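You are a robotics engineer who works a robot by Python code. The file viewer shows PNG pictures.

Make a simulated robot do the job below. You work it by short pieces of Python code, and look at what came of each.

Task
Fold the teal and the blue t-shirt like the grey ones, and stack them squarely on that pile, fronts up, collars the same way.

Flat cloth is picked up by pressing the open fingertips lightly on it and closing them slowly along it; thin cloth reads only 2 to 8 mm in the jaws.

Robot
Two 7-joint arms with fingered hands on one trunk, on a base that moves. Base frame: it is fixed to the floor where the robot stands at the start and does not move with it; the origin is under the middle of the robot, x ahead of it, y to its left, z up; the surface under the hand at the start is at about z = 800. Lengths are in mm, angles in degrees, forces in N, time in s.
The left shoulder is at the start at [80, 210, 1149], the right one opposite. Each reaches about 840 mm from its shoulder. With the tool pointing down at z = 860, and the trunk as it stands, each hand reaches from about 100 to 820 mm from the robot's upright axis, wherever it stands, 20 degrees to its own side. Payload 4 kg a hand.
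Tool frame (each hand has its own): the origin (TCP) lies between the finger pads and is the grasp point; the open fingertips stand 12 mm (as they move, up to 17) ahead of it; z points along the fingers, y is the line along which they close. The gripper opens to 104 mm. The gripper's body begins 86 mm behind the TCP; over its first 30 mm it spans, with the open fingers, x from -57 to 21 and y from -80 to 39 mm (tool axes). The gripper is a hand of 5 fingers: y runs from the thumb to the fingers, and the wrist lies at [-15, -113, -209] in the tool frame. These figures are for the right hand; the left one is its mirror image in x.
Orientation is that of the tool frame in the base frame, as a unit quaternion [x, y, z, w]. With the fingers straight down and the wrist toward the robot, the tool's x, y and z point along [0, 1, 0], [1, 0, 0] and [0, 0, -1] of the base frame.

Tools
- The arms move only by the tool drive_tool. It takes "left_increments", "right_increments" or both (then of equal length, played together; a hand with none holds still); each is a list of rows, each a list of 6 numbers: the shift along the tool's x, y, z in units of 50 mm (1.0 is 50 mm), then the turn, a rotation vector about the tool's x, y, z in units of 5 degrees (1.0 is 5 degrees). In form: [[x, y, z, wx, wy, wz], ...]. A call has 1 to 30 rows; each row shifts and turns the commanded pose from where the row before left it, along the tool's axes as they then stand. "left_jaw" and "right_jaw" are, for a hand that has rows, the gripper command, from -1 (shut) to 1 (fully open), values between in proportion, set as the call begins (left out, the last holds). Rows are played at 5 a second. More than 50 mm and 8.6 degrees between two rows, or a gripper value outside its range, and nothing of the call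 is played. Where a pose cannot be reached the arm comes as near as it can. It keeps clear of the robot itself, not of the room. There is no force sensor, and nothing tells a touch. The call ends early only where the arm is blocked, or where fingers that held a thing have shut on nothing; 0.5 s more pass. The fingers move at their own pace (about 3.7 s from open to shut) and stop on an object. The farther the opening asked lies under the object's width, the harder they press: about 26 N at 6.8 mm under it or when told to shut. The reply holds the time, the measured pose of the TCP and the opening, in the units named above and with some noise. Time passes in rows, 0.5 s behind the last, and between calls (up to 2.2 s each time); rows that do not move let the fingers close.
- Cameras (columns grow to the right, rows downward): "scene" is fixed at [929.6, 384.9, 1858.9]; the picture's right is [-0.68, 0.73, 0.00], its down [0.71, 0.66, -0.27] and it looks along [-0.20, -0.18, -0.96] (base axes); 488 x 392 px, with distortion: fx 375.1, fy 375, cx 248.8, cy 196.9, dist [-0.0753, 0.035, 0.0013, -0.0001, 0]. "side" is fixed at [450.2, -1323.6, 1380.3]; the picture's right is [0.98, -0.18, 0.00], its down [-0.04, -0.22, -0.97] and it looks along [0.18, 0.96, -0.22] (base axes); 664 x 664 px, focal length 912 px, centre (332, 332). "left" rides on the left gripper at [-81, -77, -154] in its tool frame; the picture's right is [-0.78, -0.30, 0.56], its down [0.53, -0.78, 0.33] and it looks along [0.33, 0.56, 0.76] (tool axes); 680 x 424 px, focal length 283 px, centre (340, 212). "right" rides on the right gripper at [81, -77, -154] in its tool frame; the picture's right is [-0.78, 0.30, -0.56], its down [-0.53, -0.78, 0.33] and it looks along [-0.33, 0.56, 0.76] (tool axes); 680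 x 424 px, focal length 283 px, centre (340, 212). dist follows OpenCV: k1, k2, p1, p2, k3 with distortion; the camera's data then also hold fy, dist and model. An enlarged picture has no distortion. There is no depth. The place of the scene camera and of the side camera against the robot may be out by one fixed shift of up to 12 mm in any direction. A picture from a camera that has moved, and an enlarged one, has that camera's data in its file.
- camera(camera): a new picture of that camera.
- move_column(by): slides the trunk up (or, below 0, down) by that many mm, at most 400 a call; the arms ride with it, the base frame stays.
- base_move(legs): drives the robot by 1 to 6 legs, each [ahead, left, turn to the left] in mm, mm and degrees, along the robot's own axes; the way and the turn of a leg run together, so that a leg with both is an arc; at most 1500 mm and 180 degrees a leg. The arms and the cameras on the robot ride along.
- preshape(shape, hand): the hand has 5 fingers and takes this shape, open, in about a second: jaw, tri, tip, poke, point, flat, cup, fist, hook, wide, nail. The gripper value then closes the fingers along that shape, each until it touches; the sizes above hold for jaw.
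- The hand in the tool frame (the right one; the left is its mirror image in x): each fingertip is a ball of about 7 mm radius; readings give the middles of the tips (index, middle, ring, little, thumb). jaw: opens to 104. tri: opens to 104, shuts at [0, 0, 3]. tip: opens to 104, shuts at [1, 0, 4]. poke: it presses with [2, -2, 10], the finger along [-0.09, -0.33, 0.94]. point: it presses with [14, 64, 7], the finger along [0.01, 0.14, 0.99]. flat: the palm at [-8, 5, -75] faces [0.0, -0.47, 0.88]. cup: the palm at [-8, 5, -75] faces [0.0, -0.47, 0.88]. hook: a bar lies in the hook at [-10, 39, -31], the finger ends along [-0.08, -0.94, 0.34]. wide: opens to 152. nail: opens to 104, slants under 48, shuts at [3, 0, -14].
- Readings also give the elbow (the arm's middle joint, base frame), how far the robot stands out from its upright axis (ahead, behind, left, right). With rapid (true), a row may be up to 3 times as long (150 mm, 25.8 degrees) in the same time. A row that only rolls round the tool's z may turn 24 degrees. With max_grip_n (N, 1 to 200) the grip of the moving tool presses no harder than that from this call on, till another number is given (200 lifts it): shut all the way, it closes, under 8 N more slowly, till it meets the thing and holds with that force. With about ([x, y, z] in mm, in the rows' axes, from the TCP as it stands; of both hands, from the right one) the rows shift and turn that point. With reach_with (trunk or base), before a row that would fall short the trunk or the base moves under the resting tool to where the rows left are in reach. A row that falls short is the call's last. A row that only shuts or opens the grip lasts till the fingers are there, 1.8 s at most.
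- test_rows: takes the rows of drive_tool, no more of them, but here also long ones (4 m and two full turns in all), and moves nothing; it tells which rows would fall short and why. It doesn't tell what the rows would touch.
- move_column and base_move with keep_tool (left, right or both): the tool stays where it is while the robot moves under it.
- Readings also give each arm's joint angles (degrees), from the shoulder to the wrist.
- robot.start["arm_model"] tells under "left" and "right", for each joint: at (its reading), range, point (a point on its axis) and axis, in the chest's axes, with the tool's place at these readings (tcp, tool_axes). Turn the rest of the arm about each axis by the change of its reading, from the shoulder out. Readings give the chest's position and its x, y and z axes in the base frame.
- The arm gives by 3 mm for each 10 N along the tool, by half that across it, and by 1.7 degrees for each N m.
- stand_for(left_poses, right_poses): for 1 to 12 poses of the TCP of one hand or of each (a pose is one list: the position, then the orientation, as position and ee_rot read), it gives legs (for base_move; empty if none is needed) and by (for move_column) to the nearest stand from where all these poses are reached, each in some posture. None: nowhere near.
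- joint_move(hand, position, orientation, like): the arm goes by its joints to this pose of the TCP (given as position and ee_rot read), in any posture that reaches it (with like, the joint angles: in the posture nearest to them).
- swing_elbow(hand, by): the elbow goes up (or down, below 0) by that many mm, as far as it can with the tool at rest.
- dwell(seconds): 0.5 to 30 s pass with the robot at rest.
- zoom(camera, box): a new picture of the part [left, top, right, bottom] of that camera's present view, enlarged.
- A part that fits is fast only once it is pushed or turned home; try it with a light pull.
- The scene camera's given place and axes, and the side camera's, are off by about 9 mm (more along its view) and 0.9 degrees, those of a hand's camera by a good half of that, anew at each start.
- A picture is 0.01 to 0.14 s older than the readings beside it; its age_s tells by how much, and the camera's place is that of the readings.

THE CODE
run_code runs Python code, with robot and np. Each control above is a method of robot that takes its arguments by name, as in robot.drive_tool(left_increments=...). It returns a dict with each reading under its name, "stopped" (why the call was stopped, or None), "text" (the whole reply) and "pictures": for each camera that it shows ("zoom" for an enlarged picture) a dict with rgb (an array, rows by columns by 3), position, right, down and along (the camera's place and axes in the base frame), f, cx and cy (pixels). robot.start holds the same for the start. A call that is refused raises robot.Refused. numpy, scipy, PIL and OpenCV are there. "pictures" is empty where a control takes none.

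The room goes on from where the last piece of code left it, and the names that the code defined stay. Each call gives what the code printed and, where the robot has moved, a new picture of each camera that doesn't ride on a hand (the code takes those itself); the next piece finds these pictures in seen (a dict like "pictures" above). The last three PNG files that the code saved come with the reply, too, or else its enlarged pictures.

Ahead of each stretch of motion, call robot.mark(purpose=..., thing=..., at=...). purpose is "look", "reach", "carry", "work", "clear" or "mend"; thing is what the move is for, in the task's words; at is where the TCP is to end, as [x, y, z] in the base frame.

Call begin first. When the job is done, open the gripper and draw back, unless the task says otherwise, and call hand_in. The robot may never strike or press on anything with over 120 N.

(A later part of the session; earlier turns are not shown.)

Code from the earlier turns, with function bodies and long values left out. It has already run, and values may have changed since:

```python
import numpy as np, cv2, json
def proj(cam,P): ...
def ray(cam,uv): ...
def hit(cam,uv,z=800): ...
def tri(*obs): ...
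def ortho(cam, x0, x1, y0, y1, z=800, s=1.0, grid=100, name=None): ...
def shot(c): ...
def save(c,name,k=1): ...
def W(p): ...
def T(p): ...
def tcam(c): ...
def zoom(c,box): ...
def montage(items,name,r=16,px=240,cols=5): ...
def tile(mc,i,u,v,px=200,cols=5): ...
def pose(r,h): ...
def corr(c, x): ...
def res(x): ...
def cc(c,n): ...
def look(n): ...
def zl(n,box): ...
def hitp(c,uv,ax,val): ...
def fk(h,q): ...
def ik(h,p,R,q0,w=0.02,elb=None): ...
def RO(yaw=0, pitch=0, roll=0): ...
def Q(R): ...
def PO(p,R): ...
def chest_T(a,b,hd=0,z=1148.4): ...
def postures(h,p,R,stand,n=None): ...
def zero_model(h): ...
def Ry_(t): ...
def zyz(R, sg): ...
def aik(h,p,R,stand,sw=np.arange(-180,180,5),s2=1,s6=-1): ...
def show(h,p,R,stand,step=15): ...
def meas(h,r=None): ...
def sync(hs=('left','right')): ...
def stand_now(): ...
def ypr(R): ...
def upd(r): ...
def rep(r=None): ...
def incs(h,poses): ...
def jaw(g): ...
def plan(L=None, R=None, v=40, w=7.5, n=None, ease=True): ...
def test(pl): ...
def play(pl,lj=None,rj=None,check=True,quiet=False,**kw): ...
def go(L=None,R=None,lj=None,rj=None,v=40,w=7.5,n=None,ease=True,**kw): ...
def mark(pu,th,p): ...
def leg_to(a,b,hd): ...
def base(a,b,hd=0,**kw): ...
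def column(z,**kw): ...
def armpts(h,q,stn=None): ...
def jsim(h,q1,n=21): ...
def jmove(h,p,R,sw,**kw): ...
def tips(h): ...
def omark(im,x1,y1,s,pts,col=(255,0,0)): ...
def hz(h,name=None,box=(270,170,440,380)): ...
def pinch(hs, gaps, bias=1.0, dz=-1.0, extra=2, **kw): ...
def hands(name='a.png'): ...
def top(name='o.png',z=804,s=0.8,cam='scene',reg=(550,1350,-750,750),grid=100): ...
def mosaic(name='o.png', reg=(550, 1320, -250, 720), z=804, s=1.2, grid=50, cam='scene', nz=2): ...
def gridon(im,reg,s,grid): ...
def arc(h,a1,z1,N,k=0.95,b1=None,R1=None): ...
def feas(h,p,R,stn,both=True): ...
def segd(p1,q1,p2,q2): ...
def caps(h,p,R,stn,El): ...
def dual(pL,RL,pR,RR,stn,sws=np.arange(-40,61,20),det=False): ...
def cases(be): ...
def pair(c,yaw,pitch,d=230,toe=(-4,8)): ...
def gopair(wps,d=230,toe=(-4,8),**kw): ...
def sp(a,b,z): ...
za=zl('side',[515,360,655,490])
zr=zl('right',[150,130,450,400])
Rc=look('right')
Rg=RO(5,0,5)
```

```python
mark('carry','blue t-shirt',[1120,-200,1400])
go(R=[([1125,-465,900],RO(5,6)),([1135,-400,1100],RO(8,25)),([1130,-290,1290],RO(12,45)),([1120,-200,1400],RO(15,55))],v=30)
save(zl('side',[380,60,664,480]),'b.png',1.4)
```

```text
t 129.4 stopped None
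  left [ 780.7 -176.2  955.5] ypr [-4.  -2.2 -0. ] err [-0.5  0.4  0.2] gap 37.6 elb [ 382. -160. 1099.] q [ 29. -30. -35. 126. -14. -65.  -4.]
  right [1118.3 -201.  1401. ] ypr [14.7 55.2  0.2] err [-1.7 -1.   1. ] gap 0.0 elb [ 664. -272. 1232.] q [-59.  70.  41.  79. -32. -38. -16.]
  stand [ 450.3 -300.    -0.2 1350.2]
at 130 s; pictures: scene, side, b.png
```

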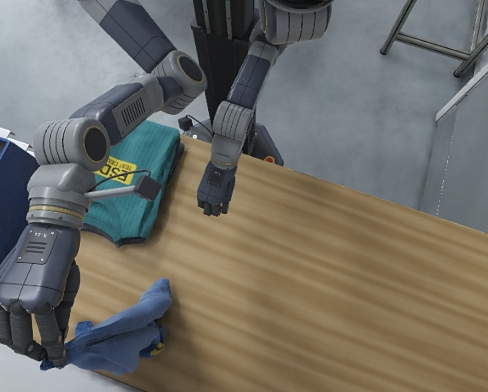

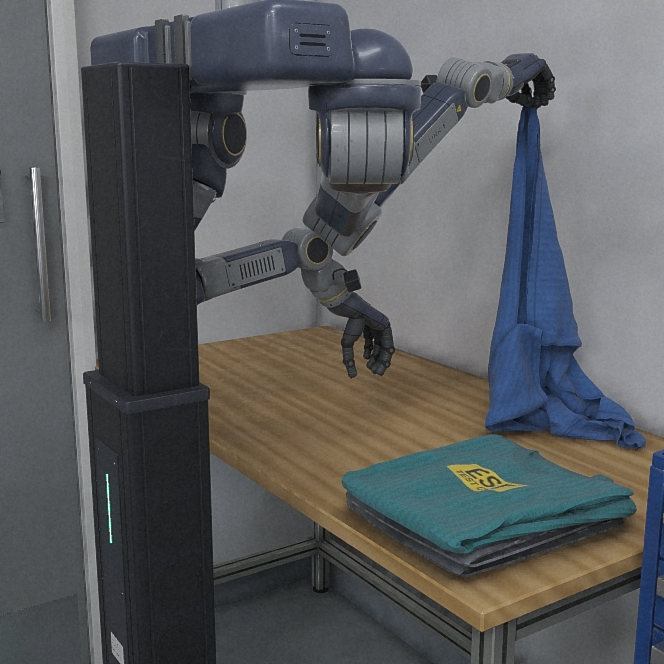

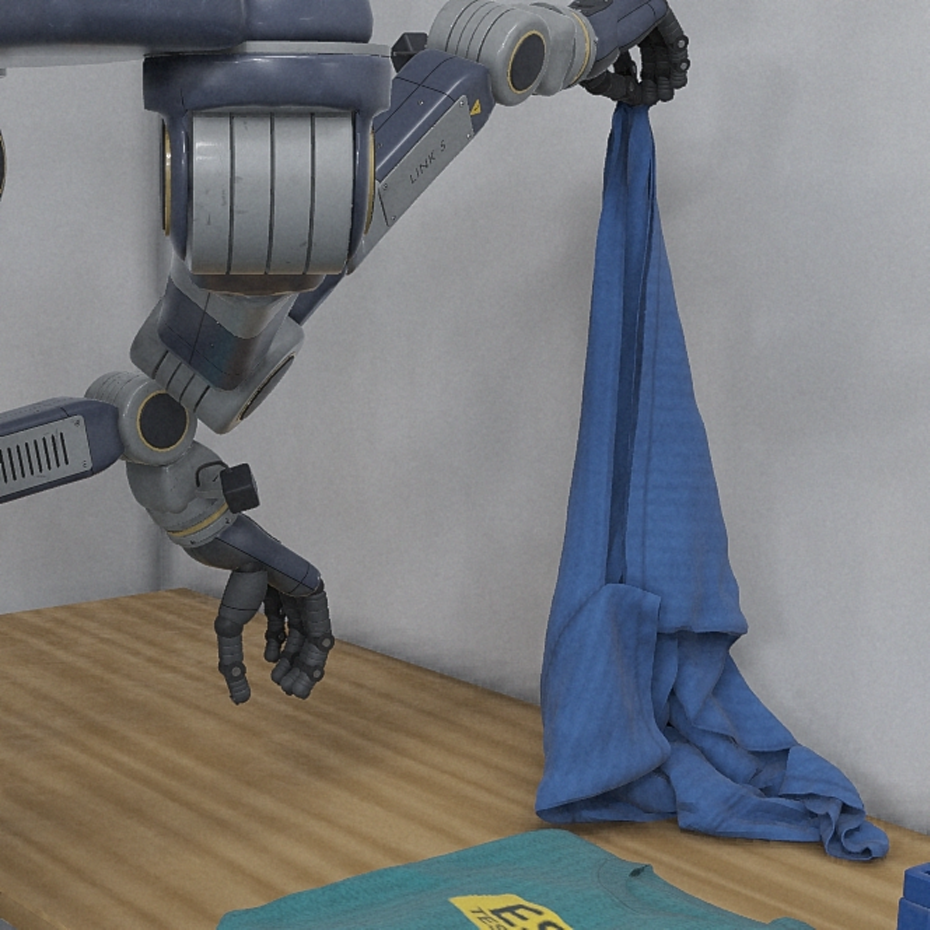

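```python
mark('carry','blue t-shirt',[950,150,1690])
base(300,50,0)
column(1460)
go(R=[([950,160,1690],RO(15,62))],v=35)
save(zl('side',[200,0,600,420]),'b.png',1.5)
Lc=look('left');Rc=look('right');save(np.hstack([Lc['rgb'],Rc['rgb']]),'c.png')
```

```text
t 132.7 stopped None
  left [629.8 175.3 955.7] ypr [-3.7 -2.1  0. ] err [0. 0. 0.] gap 37.6 elb [ 231.  189. 1099.] q [ 29. -30. -35. 126. -14. -65.  -4.]
  right [ 967.3  152.8 1400.5] ypr [15.5 55.1 -0.4] err [0. 0. 0.] gap 0.0 elb [ 514.   79. 1231.] q [-59.  70.  41.  79. -32. -38. -16.]
  stand [ 304.5   48.    -0.2 1350.2]
t 134.8 stopped None
  left [ 630.2  174.9 1064.7] ypr [-3.9 -2.2 -0. ] err [0. 0. 0.] gap 37.6 elb [ 231.  189. 1208.] q [ 28. -30. -35. 126. -14. -65.  -4.]
  right [ 968.5  151.7 1509.7] ypr [15.3 55.  -0.2] err [0. 0. 0.] gap 0.0 elb [ 514.   79. 1341.] q [-59.  70.  41.  78. -32. -38. -16.]
  stand [ 304.5   48.    -0.2 1459.7]
t 136.8 stopped None
  left [ 630.1  175.1 1065.2] ypr [-3.9 -2.2 -0. ] err [-0.1  0.2  0.5] gap 37.6 elb [ 231.  189. 1207.] q [ 28. -30. -35. 126. -14. -65.  -4.]
  right [ 949.   160.2 1690.3] ypr [14.8 62.2  0.2] err [-1.   0.2  0.3] gap 0.0 elb [ 536.   93. 1451.] q [-57.  92.  34.  67. -43. -43. -12.]
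  stand [ 304.5   48.    -0.2 1458.9]
at 138 s; pictures: scene, side, b.png, c.png
```

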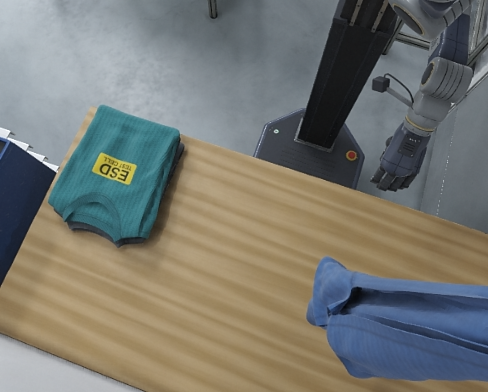

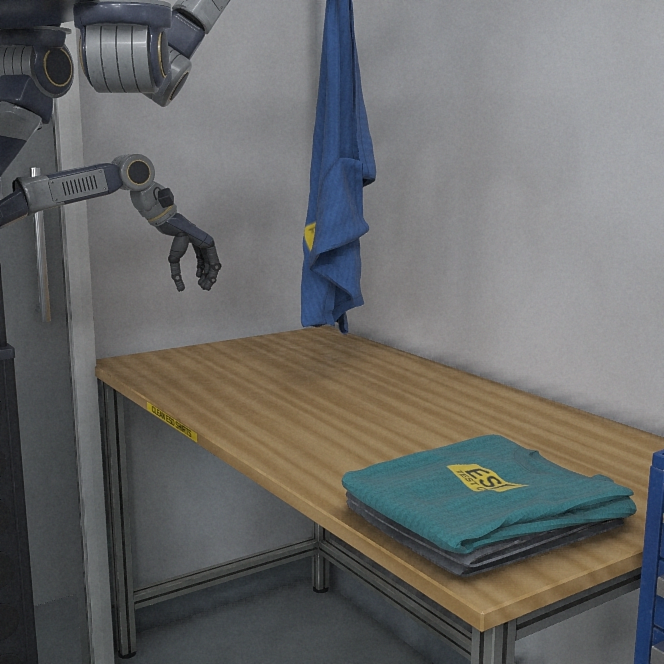

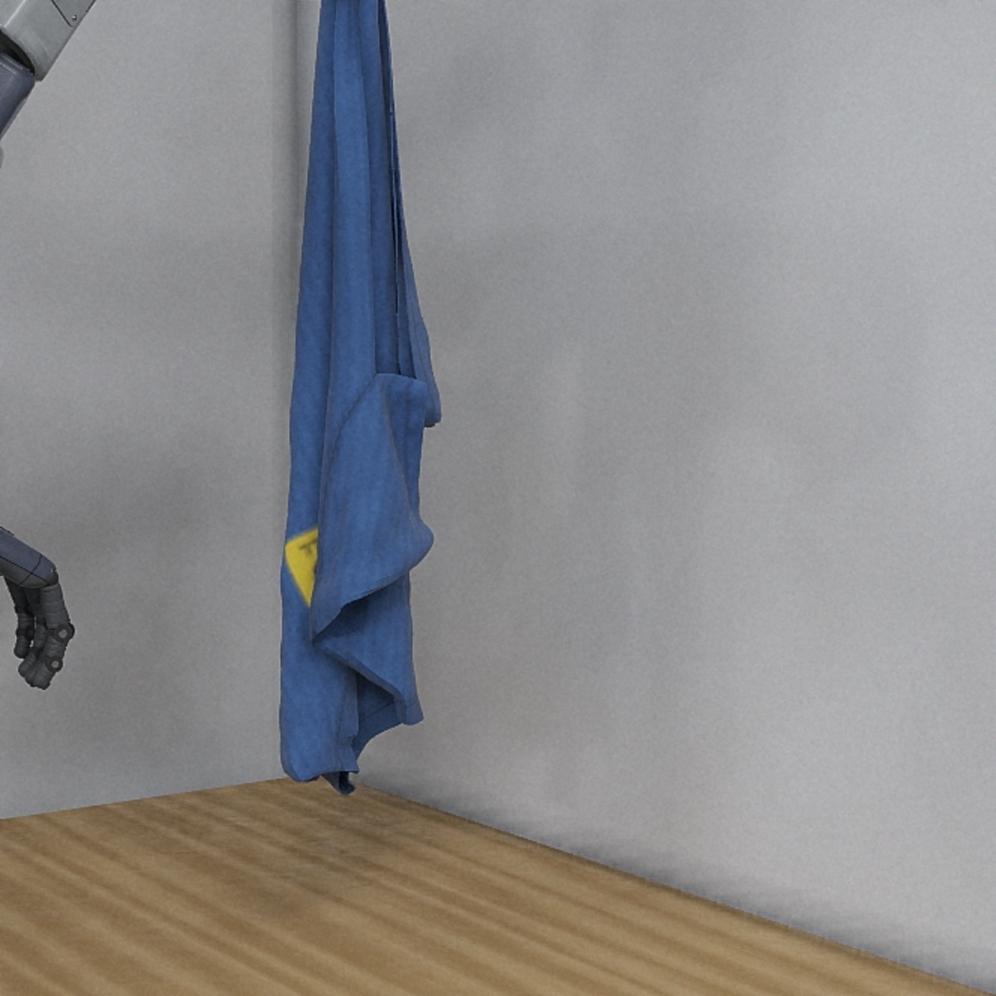

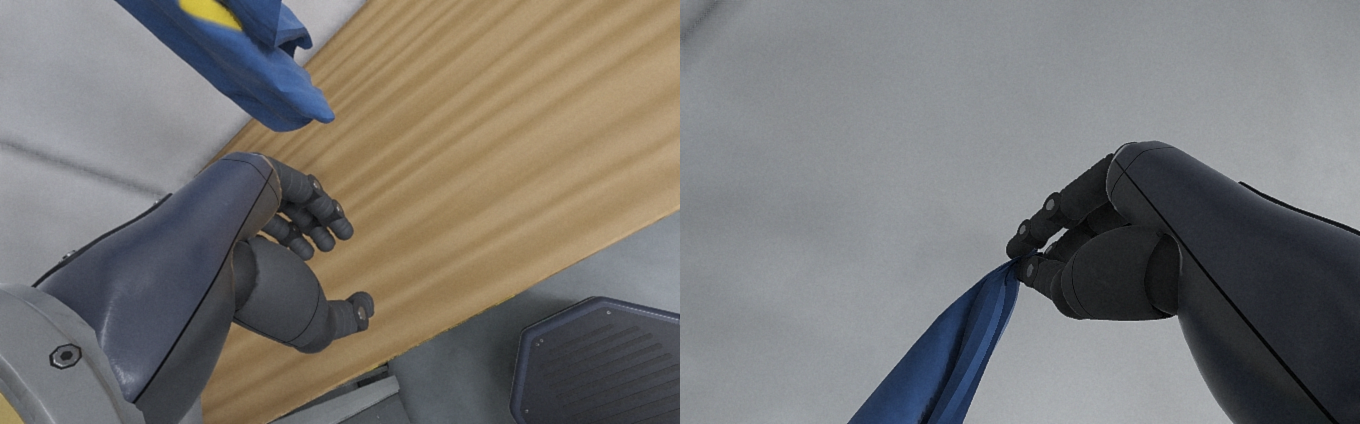

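```python
za=zl('side',[285,90,405,210]);save(za,'a.png',1.5)
zb=zl('scene',[298,245,488,392]);save(zb,'b.png',2.2)
zc=zl('side',[270,190,420,340]);save(zc,'c.png',1.3)
print([tuple(proj(look('scene'),[a,150,1200]).round()) for a in(950,1000,1050)])
```

```text
[(np.float64(348.0), np.float64(306.0)), (np.float64(340.0), np.float64(336.0)), (np.float64(332.0), np.float64(366.0))]
at 140 s; pictures: a.png, b.png, c.png
```

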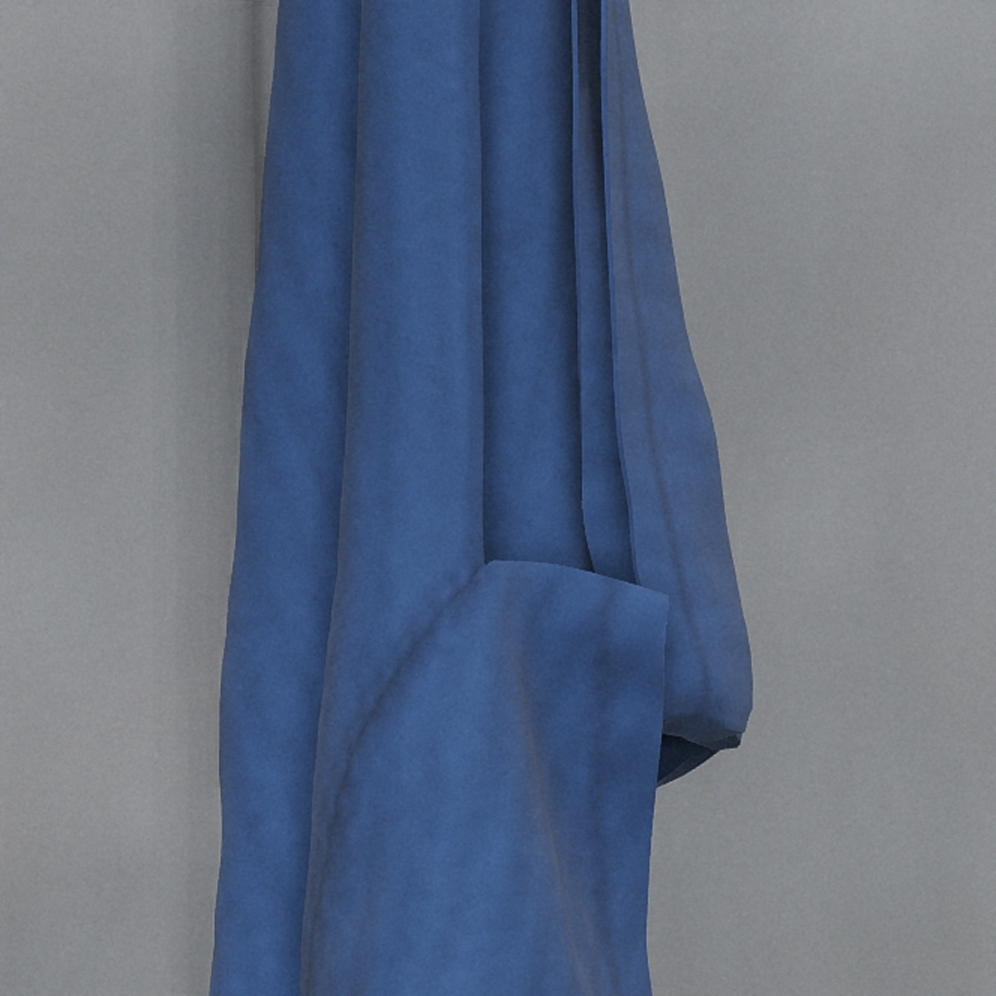

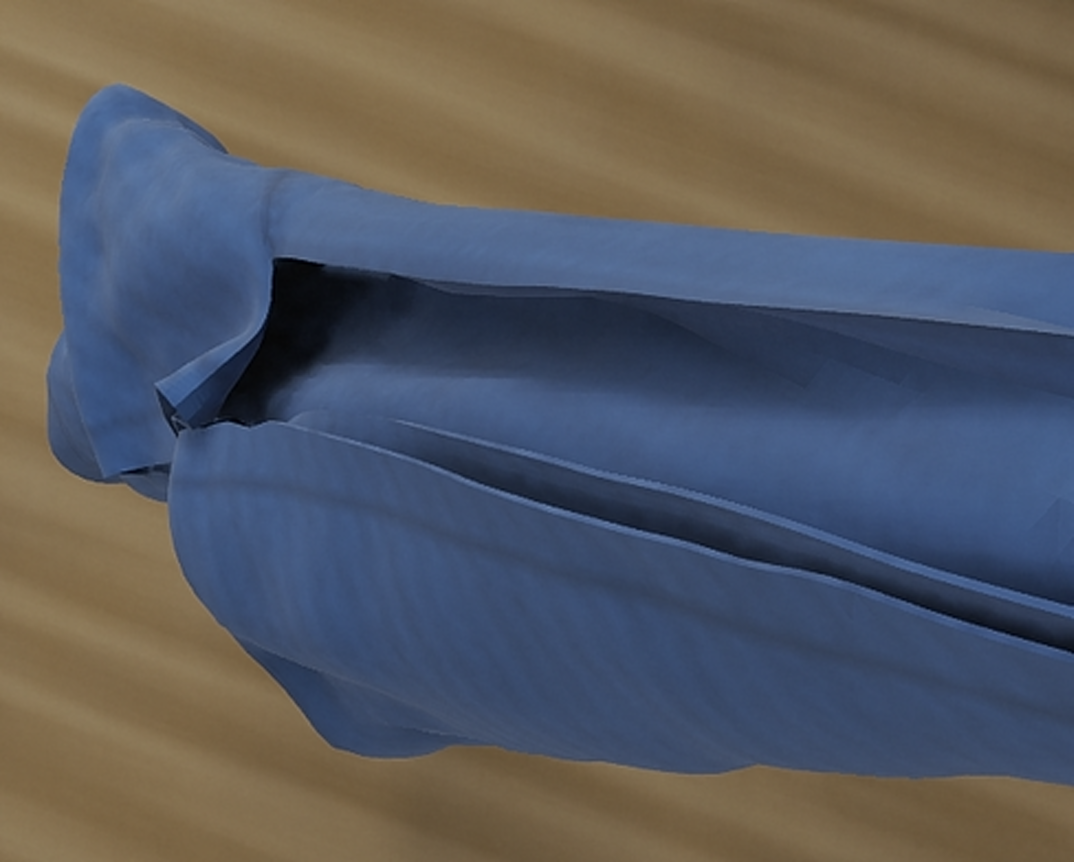

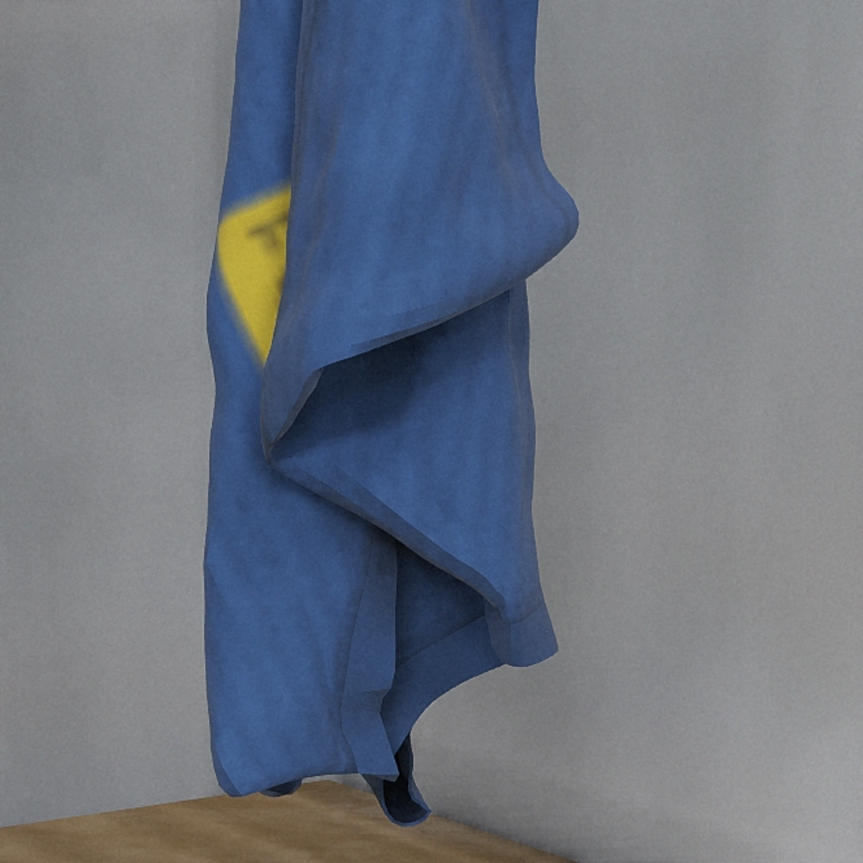

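```python
A=lambda u,v:(za,(u/1.5,v/1.5)); Bc=lambda u,v:(zb,(u/2.2,v/2.2)); Cc=lambda u,v:(zc,(u/1.3,v/1.3))
print('stitch end',tri(A(710,712),Bc(175,483)))
print('armpit',tri(A(490,562),Bc(272,260)))
print('sleeve low corner',tri(A(668,597),Bc(157,388)))
print('sleeve tip',tri(Cc(578,225),Bc(103,476)))
print('shoulder',tri(Cc(268,455),Bc(112,85)))
for uv in[(178,432),(240,640),(185,570),(430,465),(820,575),(395,421)]:
    print(uv,[hit(zb,(uv[0]/2.2,uv[1]/2.2),z) for z in(1210,1230,1300,1400)])
for uv in [(745,735),(752,690),(660,735),(660,785),(632,560),(605,200)]:
    print(uv,[hitp(za,(uv[0]/1.5,uv[1]/1.5),1,b) for b in(120,160,200)])
```

```text
stitch end (array([ 998.6,  115.6, 1264.8]), [1.4, 1.4])
armpit (array([ 935.7,  117.6, 1302.1]), [0.3, 0.3])
sleeve low corner (array([ 976. ,   99.5, 1293.5]), [0.3, 0.3])
sleeve tip (array([1002.6,  117.4, 1155.8]), [0.1, 0.1])
shoulder (array([ 863.6,   98.1, 1086.3]), [4.9, 4.9])
(178, 432) [array([ 982.9,  125.4, 1210. ]), array([ 983.5,  121.1, 1230. ]), array([ 985.3,  106.2, 1300. ]), array([ 987.9,   84.8, 1400. ])]
(240, 640) [array([1033.2,  158.1, 1210. ]), array([1032.2,  152.8, 1230. ]), array([1028.6,  134.3, 1300. ]), array([1023.4,  107.9, 1400. ])]
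(185, 570) [array([1019.9,  137.7, 1210. ]), array([1019.2,  133. , 1230. ]), array([1017.1,  116.8, 1300. ]), array([1014. ,   93.5, 1400. ])]
(430, 465) [array([ 967.5,  199.7, 1210. ]), array([ 968.5,  193.2, 1230. ]), array([ 972. ,  170.2, 1300. ]), array([ 977. ,  137.3, 1400. ])]
(820, 575) [array([ 960.3,  316.7, 1210. ]), array([ 961.5,  306.5, 1230. ]), array([ 965.8,  270.8, 1300. ]), array([ 971.9,  219.8, 1400. ])]
(395, 421) [array([ 958.6,  186.7, 1210. ]), array([ 959.9,  180.6, 1230. ]), array([ 964.4,  159. , 1300. ]), array([ 970.8,  128.1, 1400. ])]
(745, 735) [array([1014.3,  120. , 1258.3]), array([1043.8,  160. , 1255.2]), array([1073.3,  200. , 1252.1])]
(752, 690) [array([1016.3,  120. , 1269.2]), array([1045.8,  160. , 1266.4]), array([1075.4,  200. , 1263.6])]
(660, 735) [array([ 988.5,  120. , 1259.2]), array([1017.3,  160. , 1256.1]), array([1046.1,  200. , 1253. ])]
(660, 785) [array([ 988.6,  120. , 1247.1]), array([1017.4,  160. , 1243.7]), array([1046.2,  200. , 1240.3])]
(632, 560) [array([ 979.6,  120. , 1301.5]), array([1008.2,  160. , 1299.5]), array([1036.8,  200. , 1297.6])]
(605, 200) [array([ 970.8,  120. , 1386.5]), array([ 999.1,  160. , 1386.8]), array([1027.5,  200. , 1387. ])]
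at 140 s; pictures: none, as the robot has not moved
```

```python
print('lowest',hitp(zc,(410/1.3,825/1.3),1,180),'peak',hitp(zc,(400/1.3,778/1.3),1,150))
def RZ(zdir,ydir):
    z=np.array(zdir,float);z/=np.linalg.norm(z);y=np.array(ydir,float);y-=z*(y@z);y/=np.linalg.norm(y);return np.stack([np.cross(y,z),y,z],1)
def RH(az,el=0):
    # left handshake pose: fingers point along azimuth az, thumb on the right-hand side of it
    t=np.radians(az);e=np.radians(el); return RZ([np.cos(t)*np.cos(e),np.sin(t)*np.cos(e),np.sin(e)],[-np.sin(t),np.cos(t),0])
stn=stand_now()
for yw in(100,115): print(yw,feas('right',[740,110,1690],RO(yw,62),stn))
for az in(-90,-107): print(az,feas('left',[770,190,1275],RH(az),stn),feas('left',[770,320,1275],RH(az),stn))
pl=plan(L=[([640,330,1150],RZ([0.1,-0.6,-0.8],[1,0,0])),([750,340,1285],RH(-95))],R=[([860,140,1690],RO(60,62)),([740,100,1690],RO(108,62))],v=25,w=5)
print(len(pl['left']),test(pl))
```

```text
lowest [973.5 180.  926.3] peak [948.5 150.  953.1]
100 s2=1: sw [-50, -40, -30, -20, -10, 0, 10, 20, 30, 40, 50, 60, 100] q4=68 s2=-1: sw [] q4=68
115 s2=1: sw [-40, -30, -20, -10, 0, 10, 20, 30, 40, 50, 100] q4=50 s2=-1: sw [] q4=50
-90 s2=1: sw [-40, -30, -20, -10, 0, 10, 20, 30, 40, 50, 60, 70, 100, 110, 120, 130] q4=98 s2=-1: sw [20, 30, 40, 50, 60, 70] q4=98 s2=1: sw [-20, -10, 0, 10, 20, 30, 40, 50, 60, 70, 110, 120, 130] q4=80 s2=-1: sw [30, 40, 50, 60, 70] q4=80
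-107 s2=1: sw [-20, -10, 0, 10, 20, 30, 40, 50, 60, 70, 110, 120, 130] q4=82 s2=-1: sw [] q4=82 s2=1: sw [0, 10, 20, 30, 40, 50, 60, 70, 120, 130] q4=63 s2=-1: sw [70] q4=63
22 every row is in reach
at 140 s; pictures: scene, side
```

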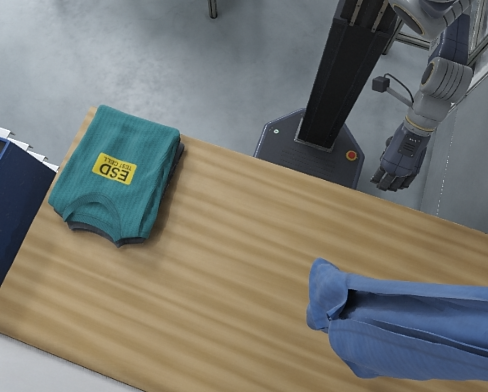

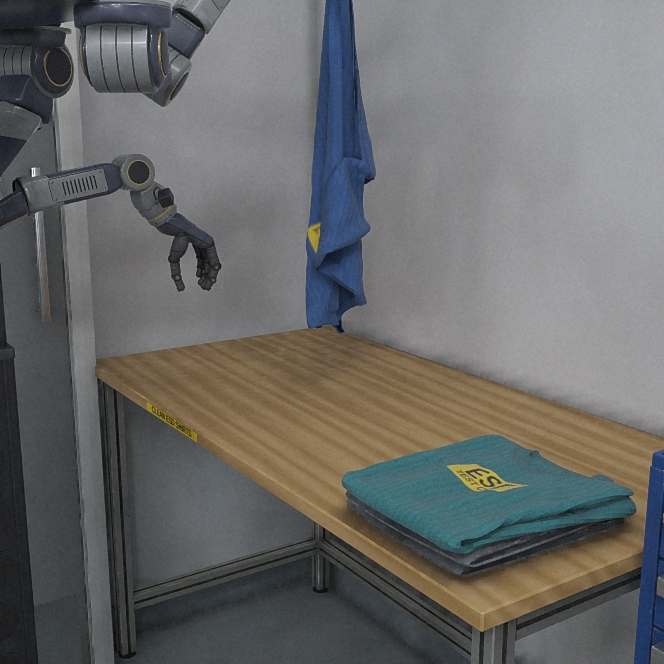

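```python
mark('reach','blue t-shirt',[755,290,1285])
go(L=[([640,300,1160],RZ([0.1,-0.6,-0.8],[1,0,0])),([755,290,1285],RH(-95))],R=[([860,120,1690],RO(60,62)),([750,70,1690],RO(108,62))],v=22,w=4.5,lj=56)
upd(robot.dwell(seconds=1.5))
Lc=look('left');save(Lc,'a.png',1.6)
zb=zl('scene',[250,130,440,282]);save(zb,'b.png',2.2)
za=zl('side',[180,80,380,280]);save(za,'c.png',1.3)
```

```text
t 146.3 stopped None
  left [ 754.2  288.2 1287. ] ypr [ -4.8   0.1 -90. ] err [-0.8 -1.8  2. ] gap 54.4 elb [ 452.  308. 1172.] q [  38.   21.    6.   85.   91. -101.   16.]
  right [ 749.2   69.6 1690. ] ypr [108.4  61.9  -0.4] err [-0.8 -0.4  0. ] gap 0.0 elb [ 651.  -34. 1483.] q [ -23.   97.   44.   57.   64. -115.  -35.]
  stand [ 304.6   48.    -0.2 1460.1]
at 149 s; pictures: scene, side, a.png, b.png, c.png
```

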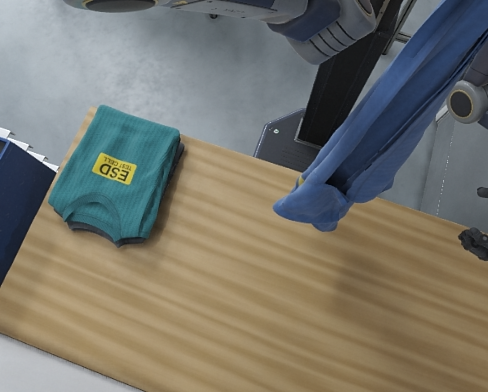

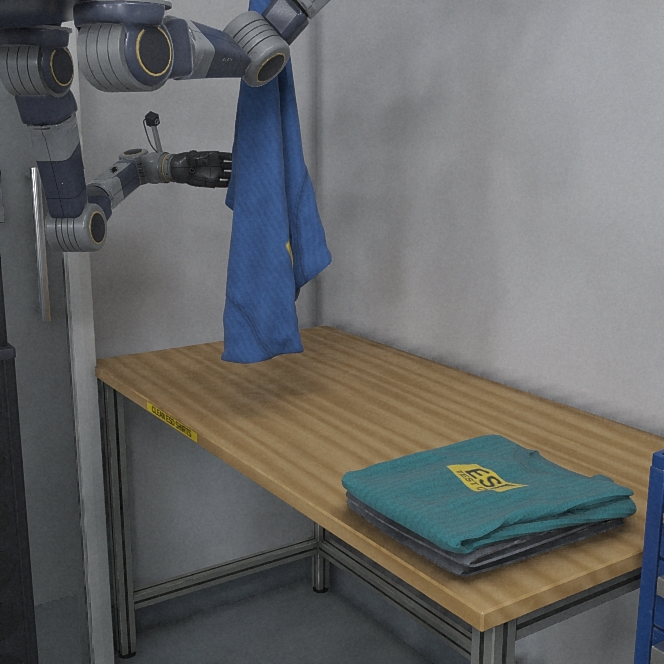

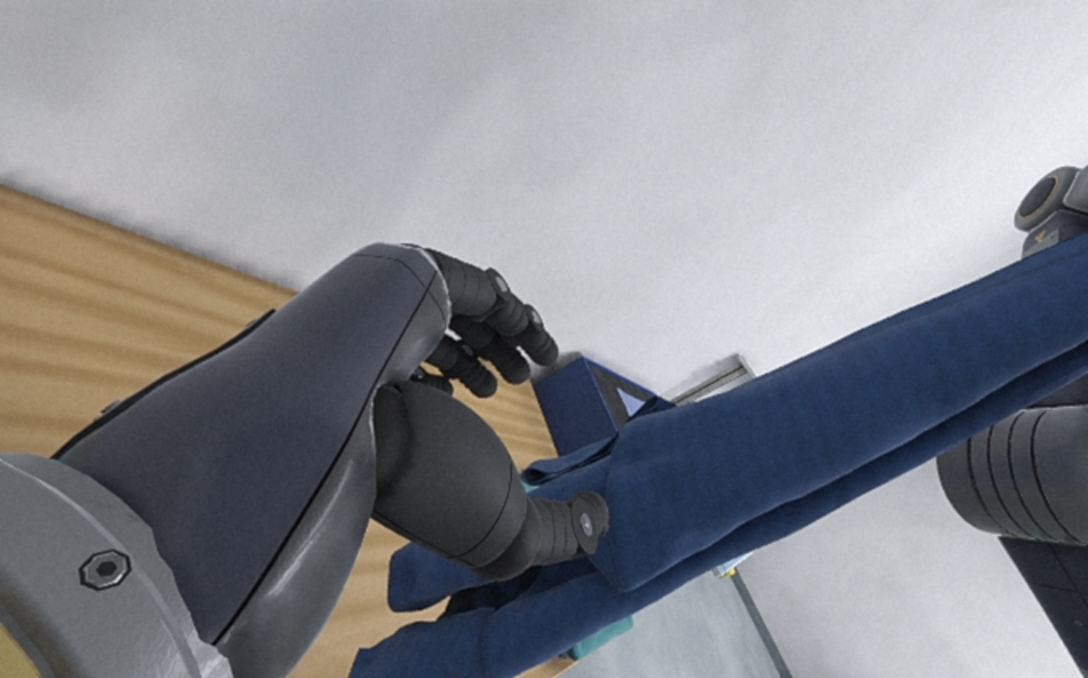

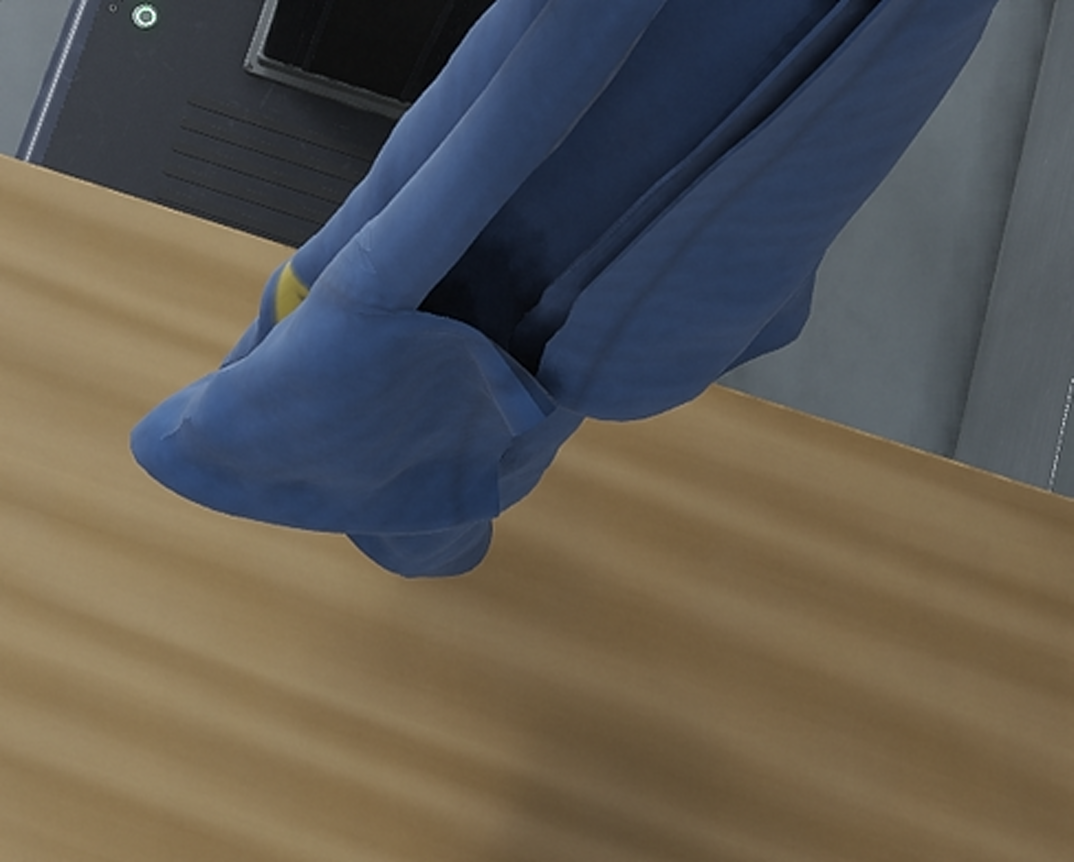

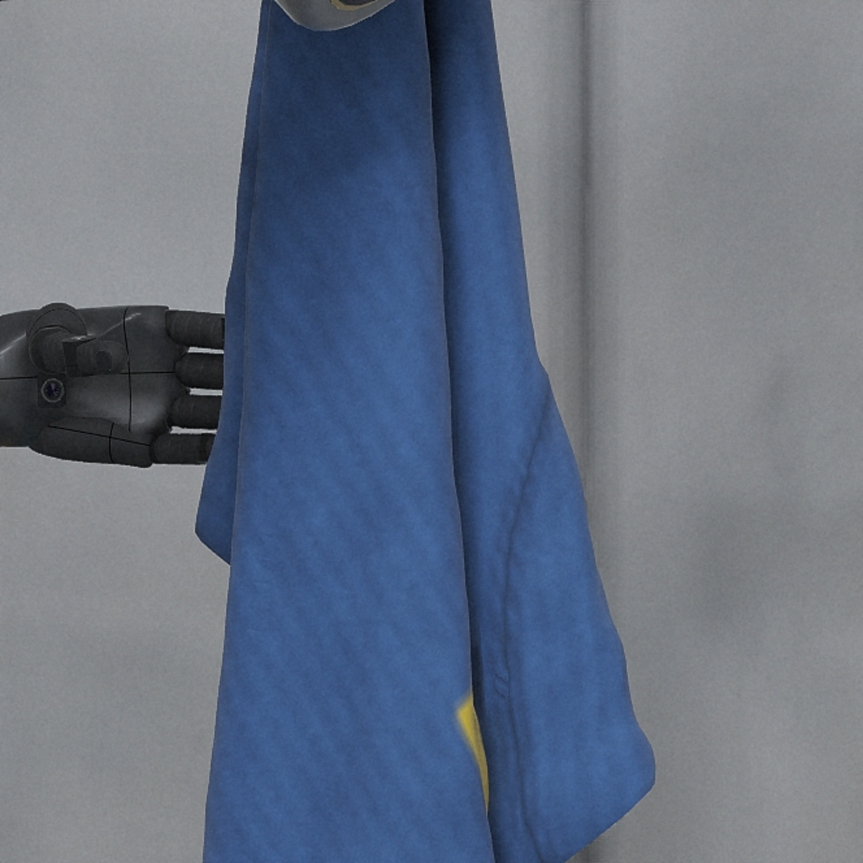

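```python
zL=zl('left',[300,215,490,385]);save(zL,'a.png',1.6)
zb=zl('scene',[320,150,410,222]);save(zb,'b.png',2.2)
S=look('scene')
def epi(c1,uv,c2,zs):
    return [(z,hit(c1,uv,z).round().tolist(),proj(c2,hit(c1,uv,z)).round().tolist()) for z in zs]
```

```text
at 150 s; pictures: a.png, b.png
```

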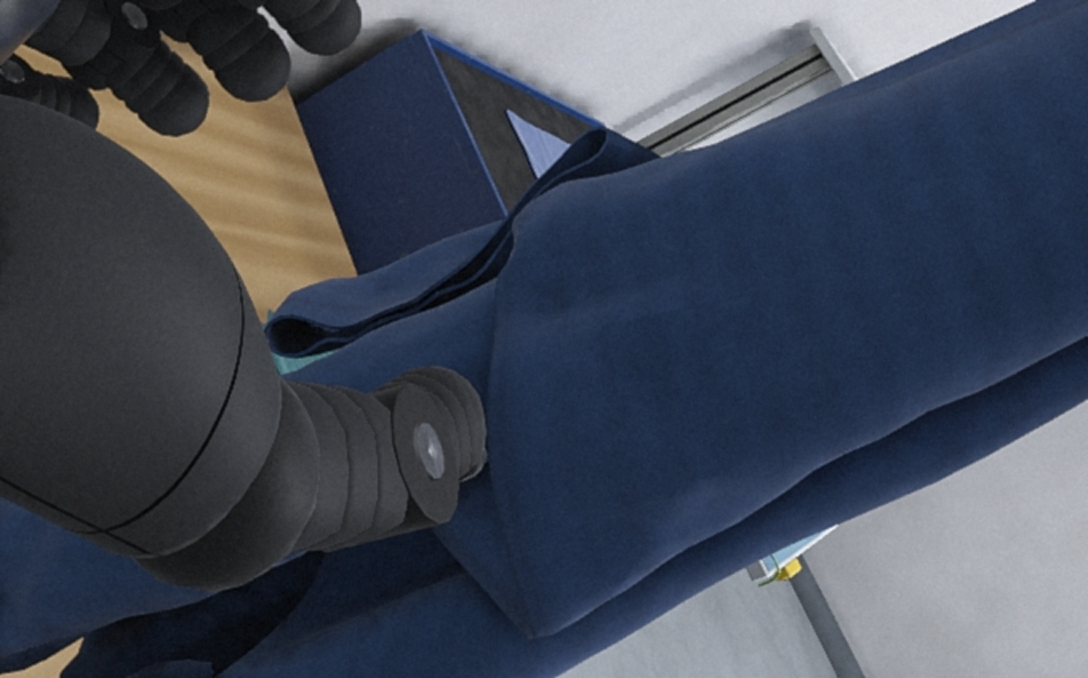

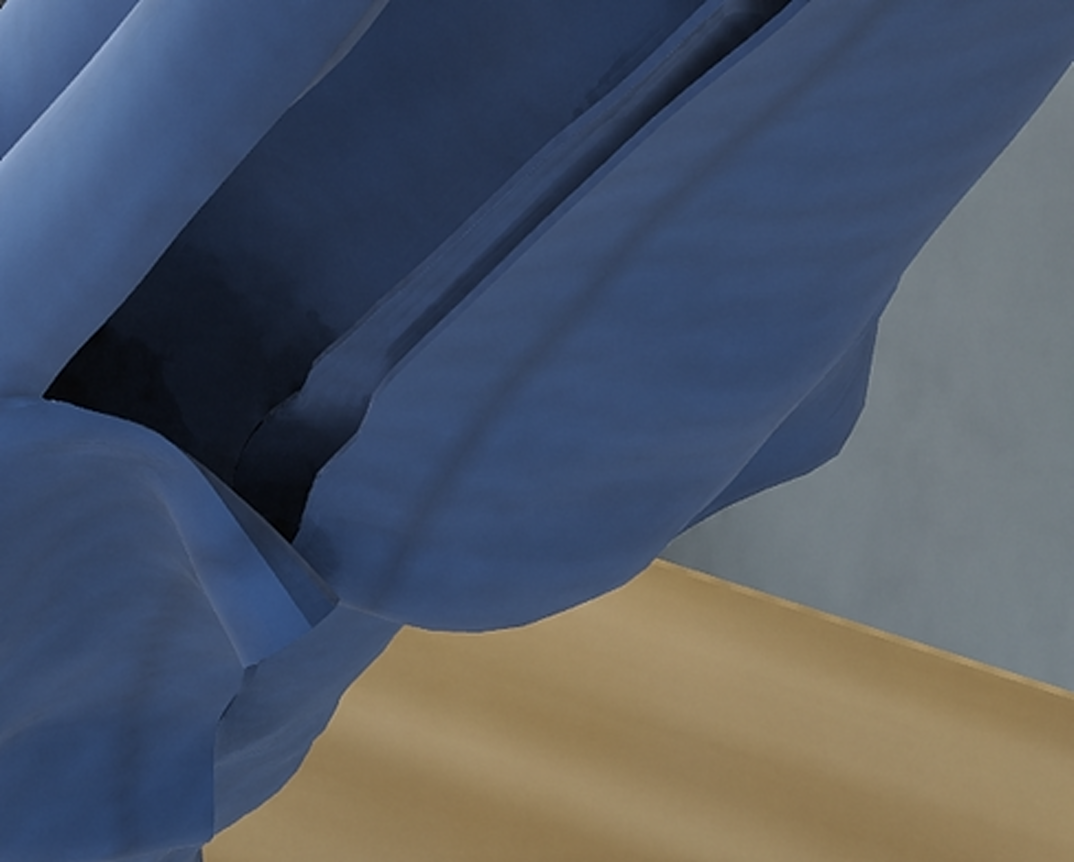

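```python
im=cv2.resize(zL['rgb'],None,fx=1.6,fy=1.6); im=np.clip(im.astype(float)*1.8,0,255).astype(np.uint8)
for i,uv in enumerate([(310,560),(385,615),(480,632),(650,565),(840,455),(245,667)]):
    for z in range(1200,1320,10):
        p=hit(zb,(uv[0]/2.2,uv[1]/2.2),z); q=proj(zL,p)*1.6
        cv2.circle(im,(int(q[0]),int(q[1])),3 if z!=1260 else 6,[(255,0,0),(0,255,0),(255,255,0),(255,0,255),(0,255,255),(255,255,255)][i],-1)
    print(uv,hit(zb,(uv[0]/2.2,uv[1]/2.2),1260))
save(im,'a.png')
```

```text
(310, 560) [ 785.9   87.  1260. ]
(385, 615) [ 790.3   99.1 1260. ]
(480, 632) [ 788.3  112.5 1260. ]
(650, 565) [ 771.   132.9 1260. ]
(840, 455) [ 746.2  154.7 1260. ]
(245, 667) [ 804.    82.4 1260. ]
at 150 s; pictures: a.png
```

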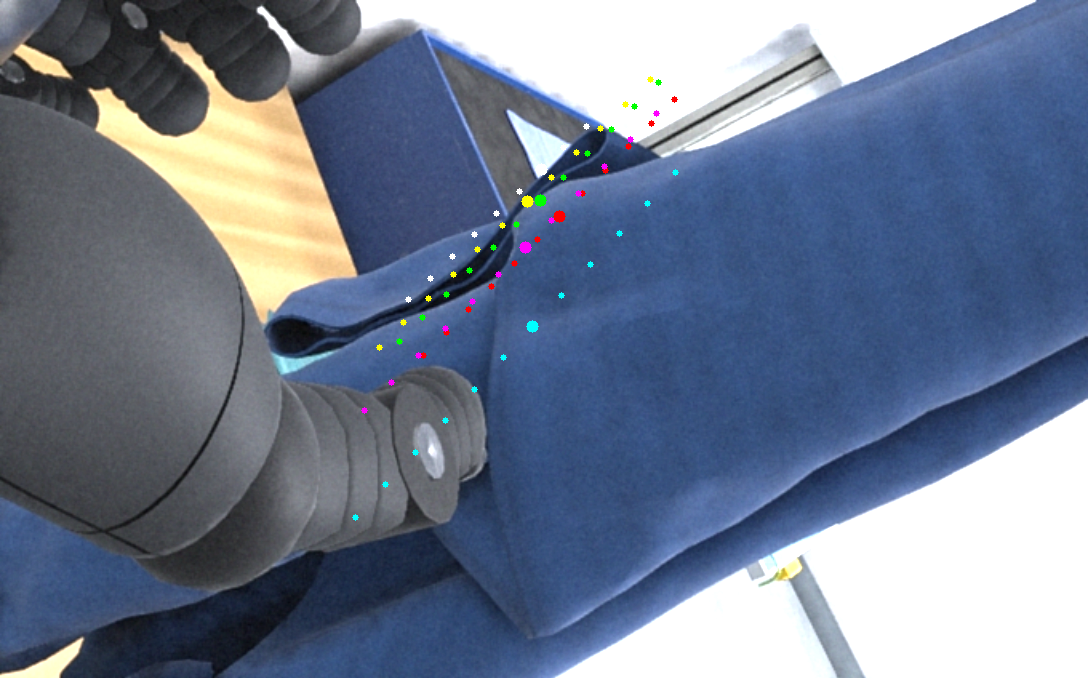

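```python
Rg=RH(-90,30)
mark('reach','blue t-shirt',[787,106,1277])
go(L=[([780,220,1230],RH(-92,22)),([788,135,1232],Rg)],lj=42,v=22,w=5)
zL=zl('left',[250,100,560,400]);im=np.clip(zL['rgb'].astype(float)*1.5,0,255).astype(np.uint8);save(im,'a.png',1.6)
zb=zl('scene',[320,145,440,241]);save(zb,'b.png',2.2)
```

```text
t 152.6 stopped None
  left [ 787.4  133.6 1233.7] ypr [   0.2   -0.2 -120.1] err [-0.6 -1.4  1.7] gap 42.2 elb [ 377.  256. 1160.] q [ 12.   3.  -2.  75. 122. -67.  -6.]
  right [ 749.2   68.8 1690.1] ypr [108.6  61.9  -0.5] err [-0.8 -1.2  0.1] gap 0.0 elb [ 651.  -34. 1483.] q [ -23.   97.   44.   57.   64. -115.  -35.]
  stand [ 304.5   48.    -0.2 1460.1]
at 153 s; pictures: scene, side, a.png, b.png
```

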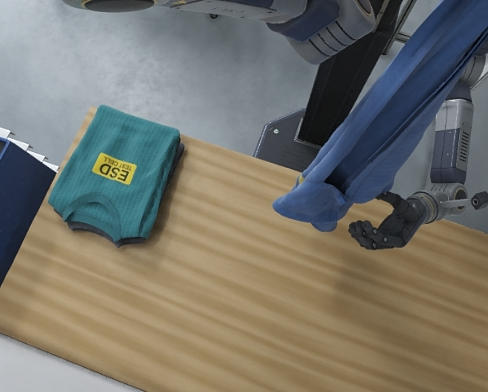

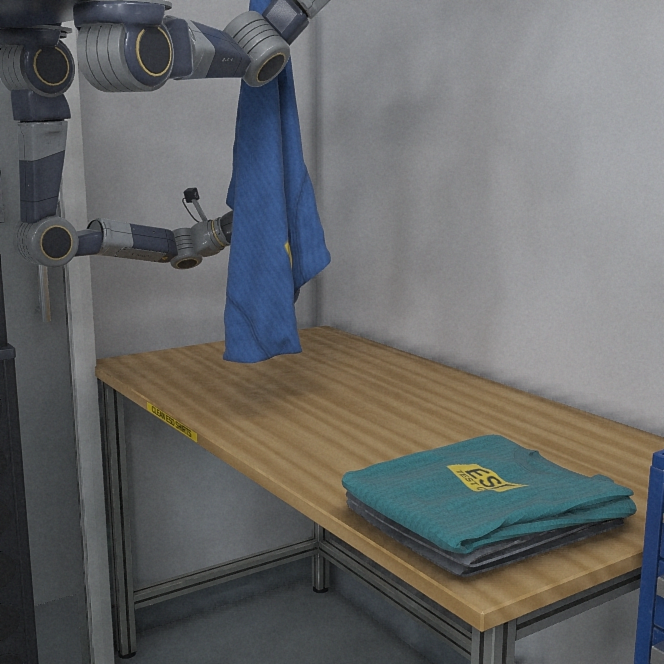

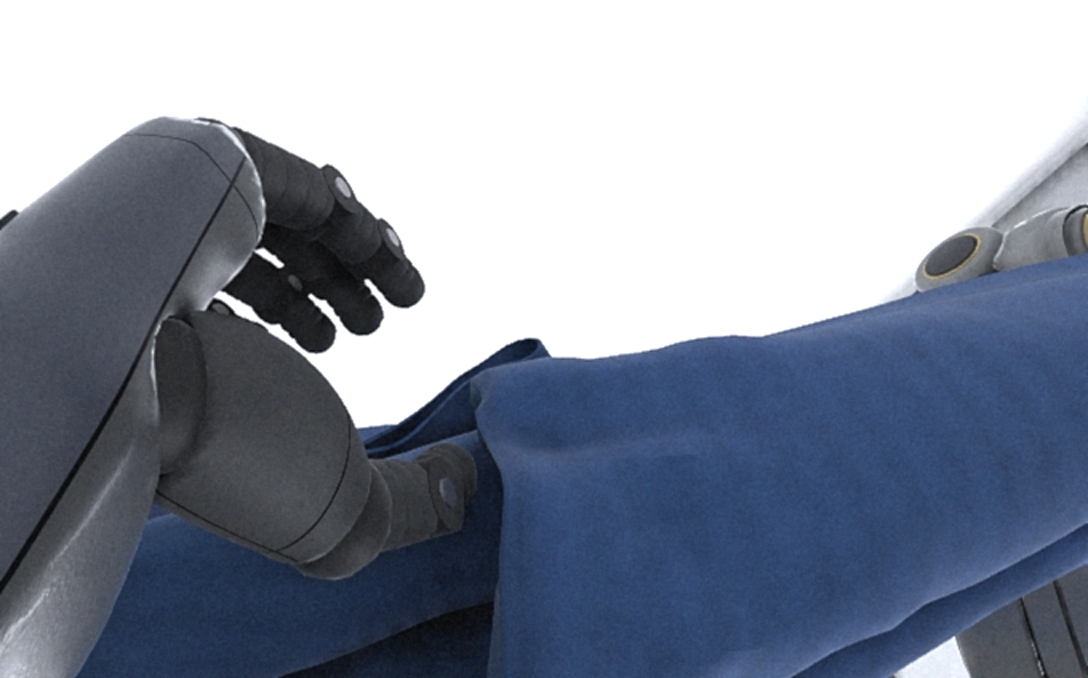

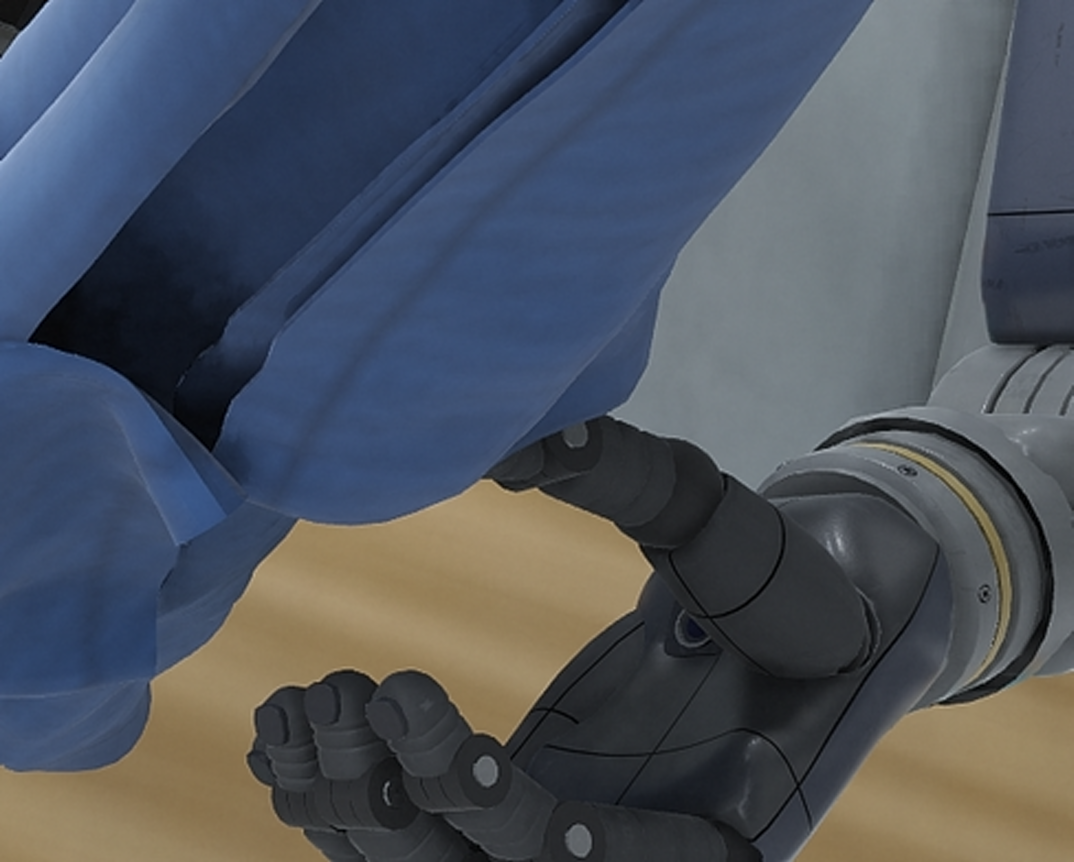

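```python
go(L=[([787,117,1248],Rg),([786,108,1277],Rg)],v=10)
zL=zl('left',[250,100,560,400]);im=np.clip(zL['rgb'].astype(float)*1.5,0,255).astype(np.uint8);save(im,'a.png',1.6)
zb=zl('scene',[320,145,440,241]);save(zb,'b.png',2.2)
```

```text
t 154.5 stopped None
  left [ 785.6  106.3 1279. ] ypr [   0.2   -0.2 -120. ] err [-0.4 -1.7  2. ] gap 42.2 elb [ 368.  257. 1160.] q [  9.   1.  -5.  85. 120. -58.  -1.]
  right [ 749.3   68.8 1690.1] ypr [108.6  61.9  -0.5] err [-0.7 -1.2  0.1] gap 0.0 elb [ 651.  -34. 1483.] q [ -23.   97.   44.   57.   64. -115.  -35.]
  stand [ 304.5   48.    -0.2 1460.1]
at 155 s; pictures: scene, side, a.png, b.png
```

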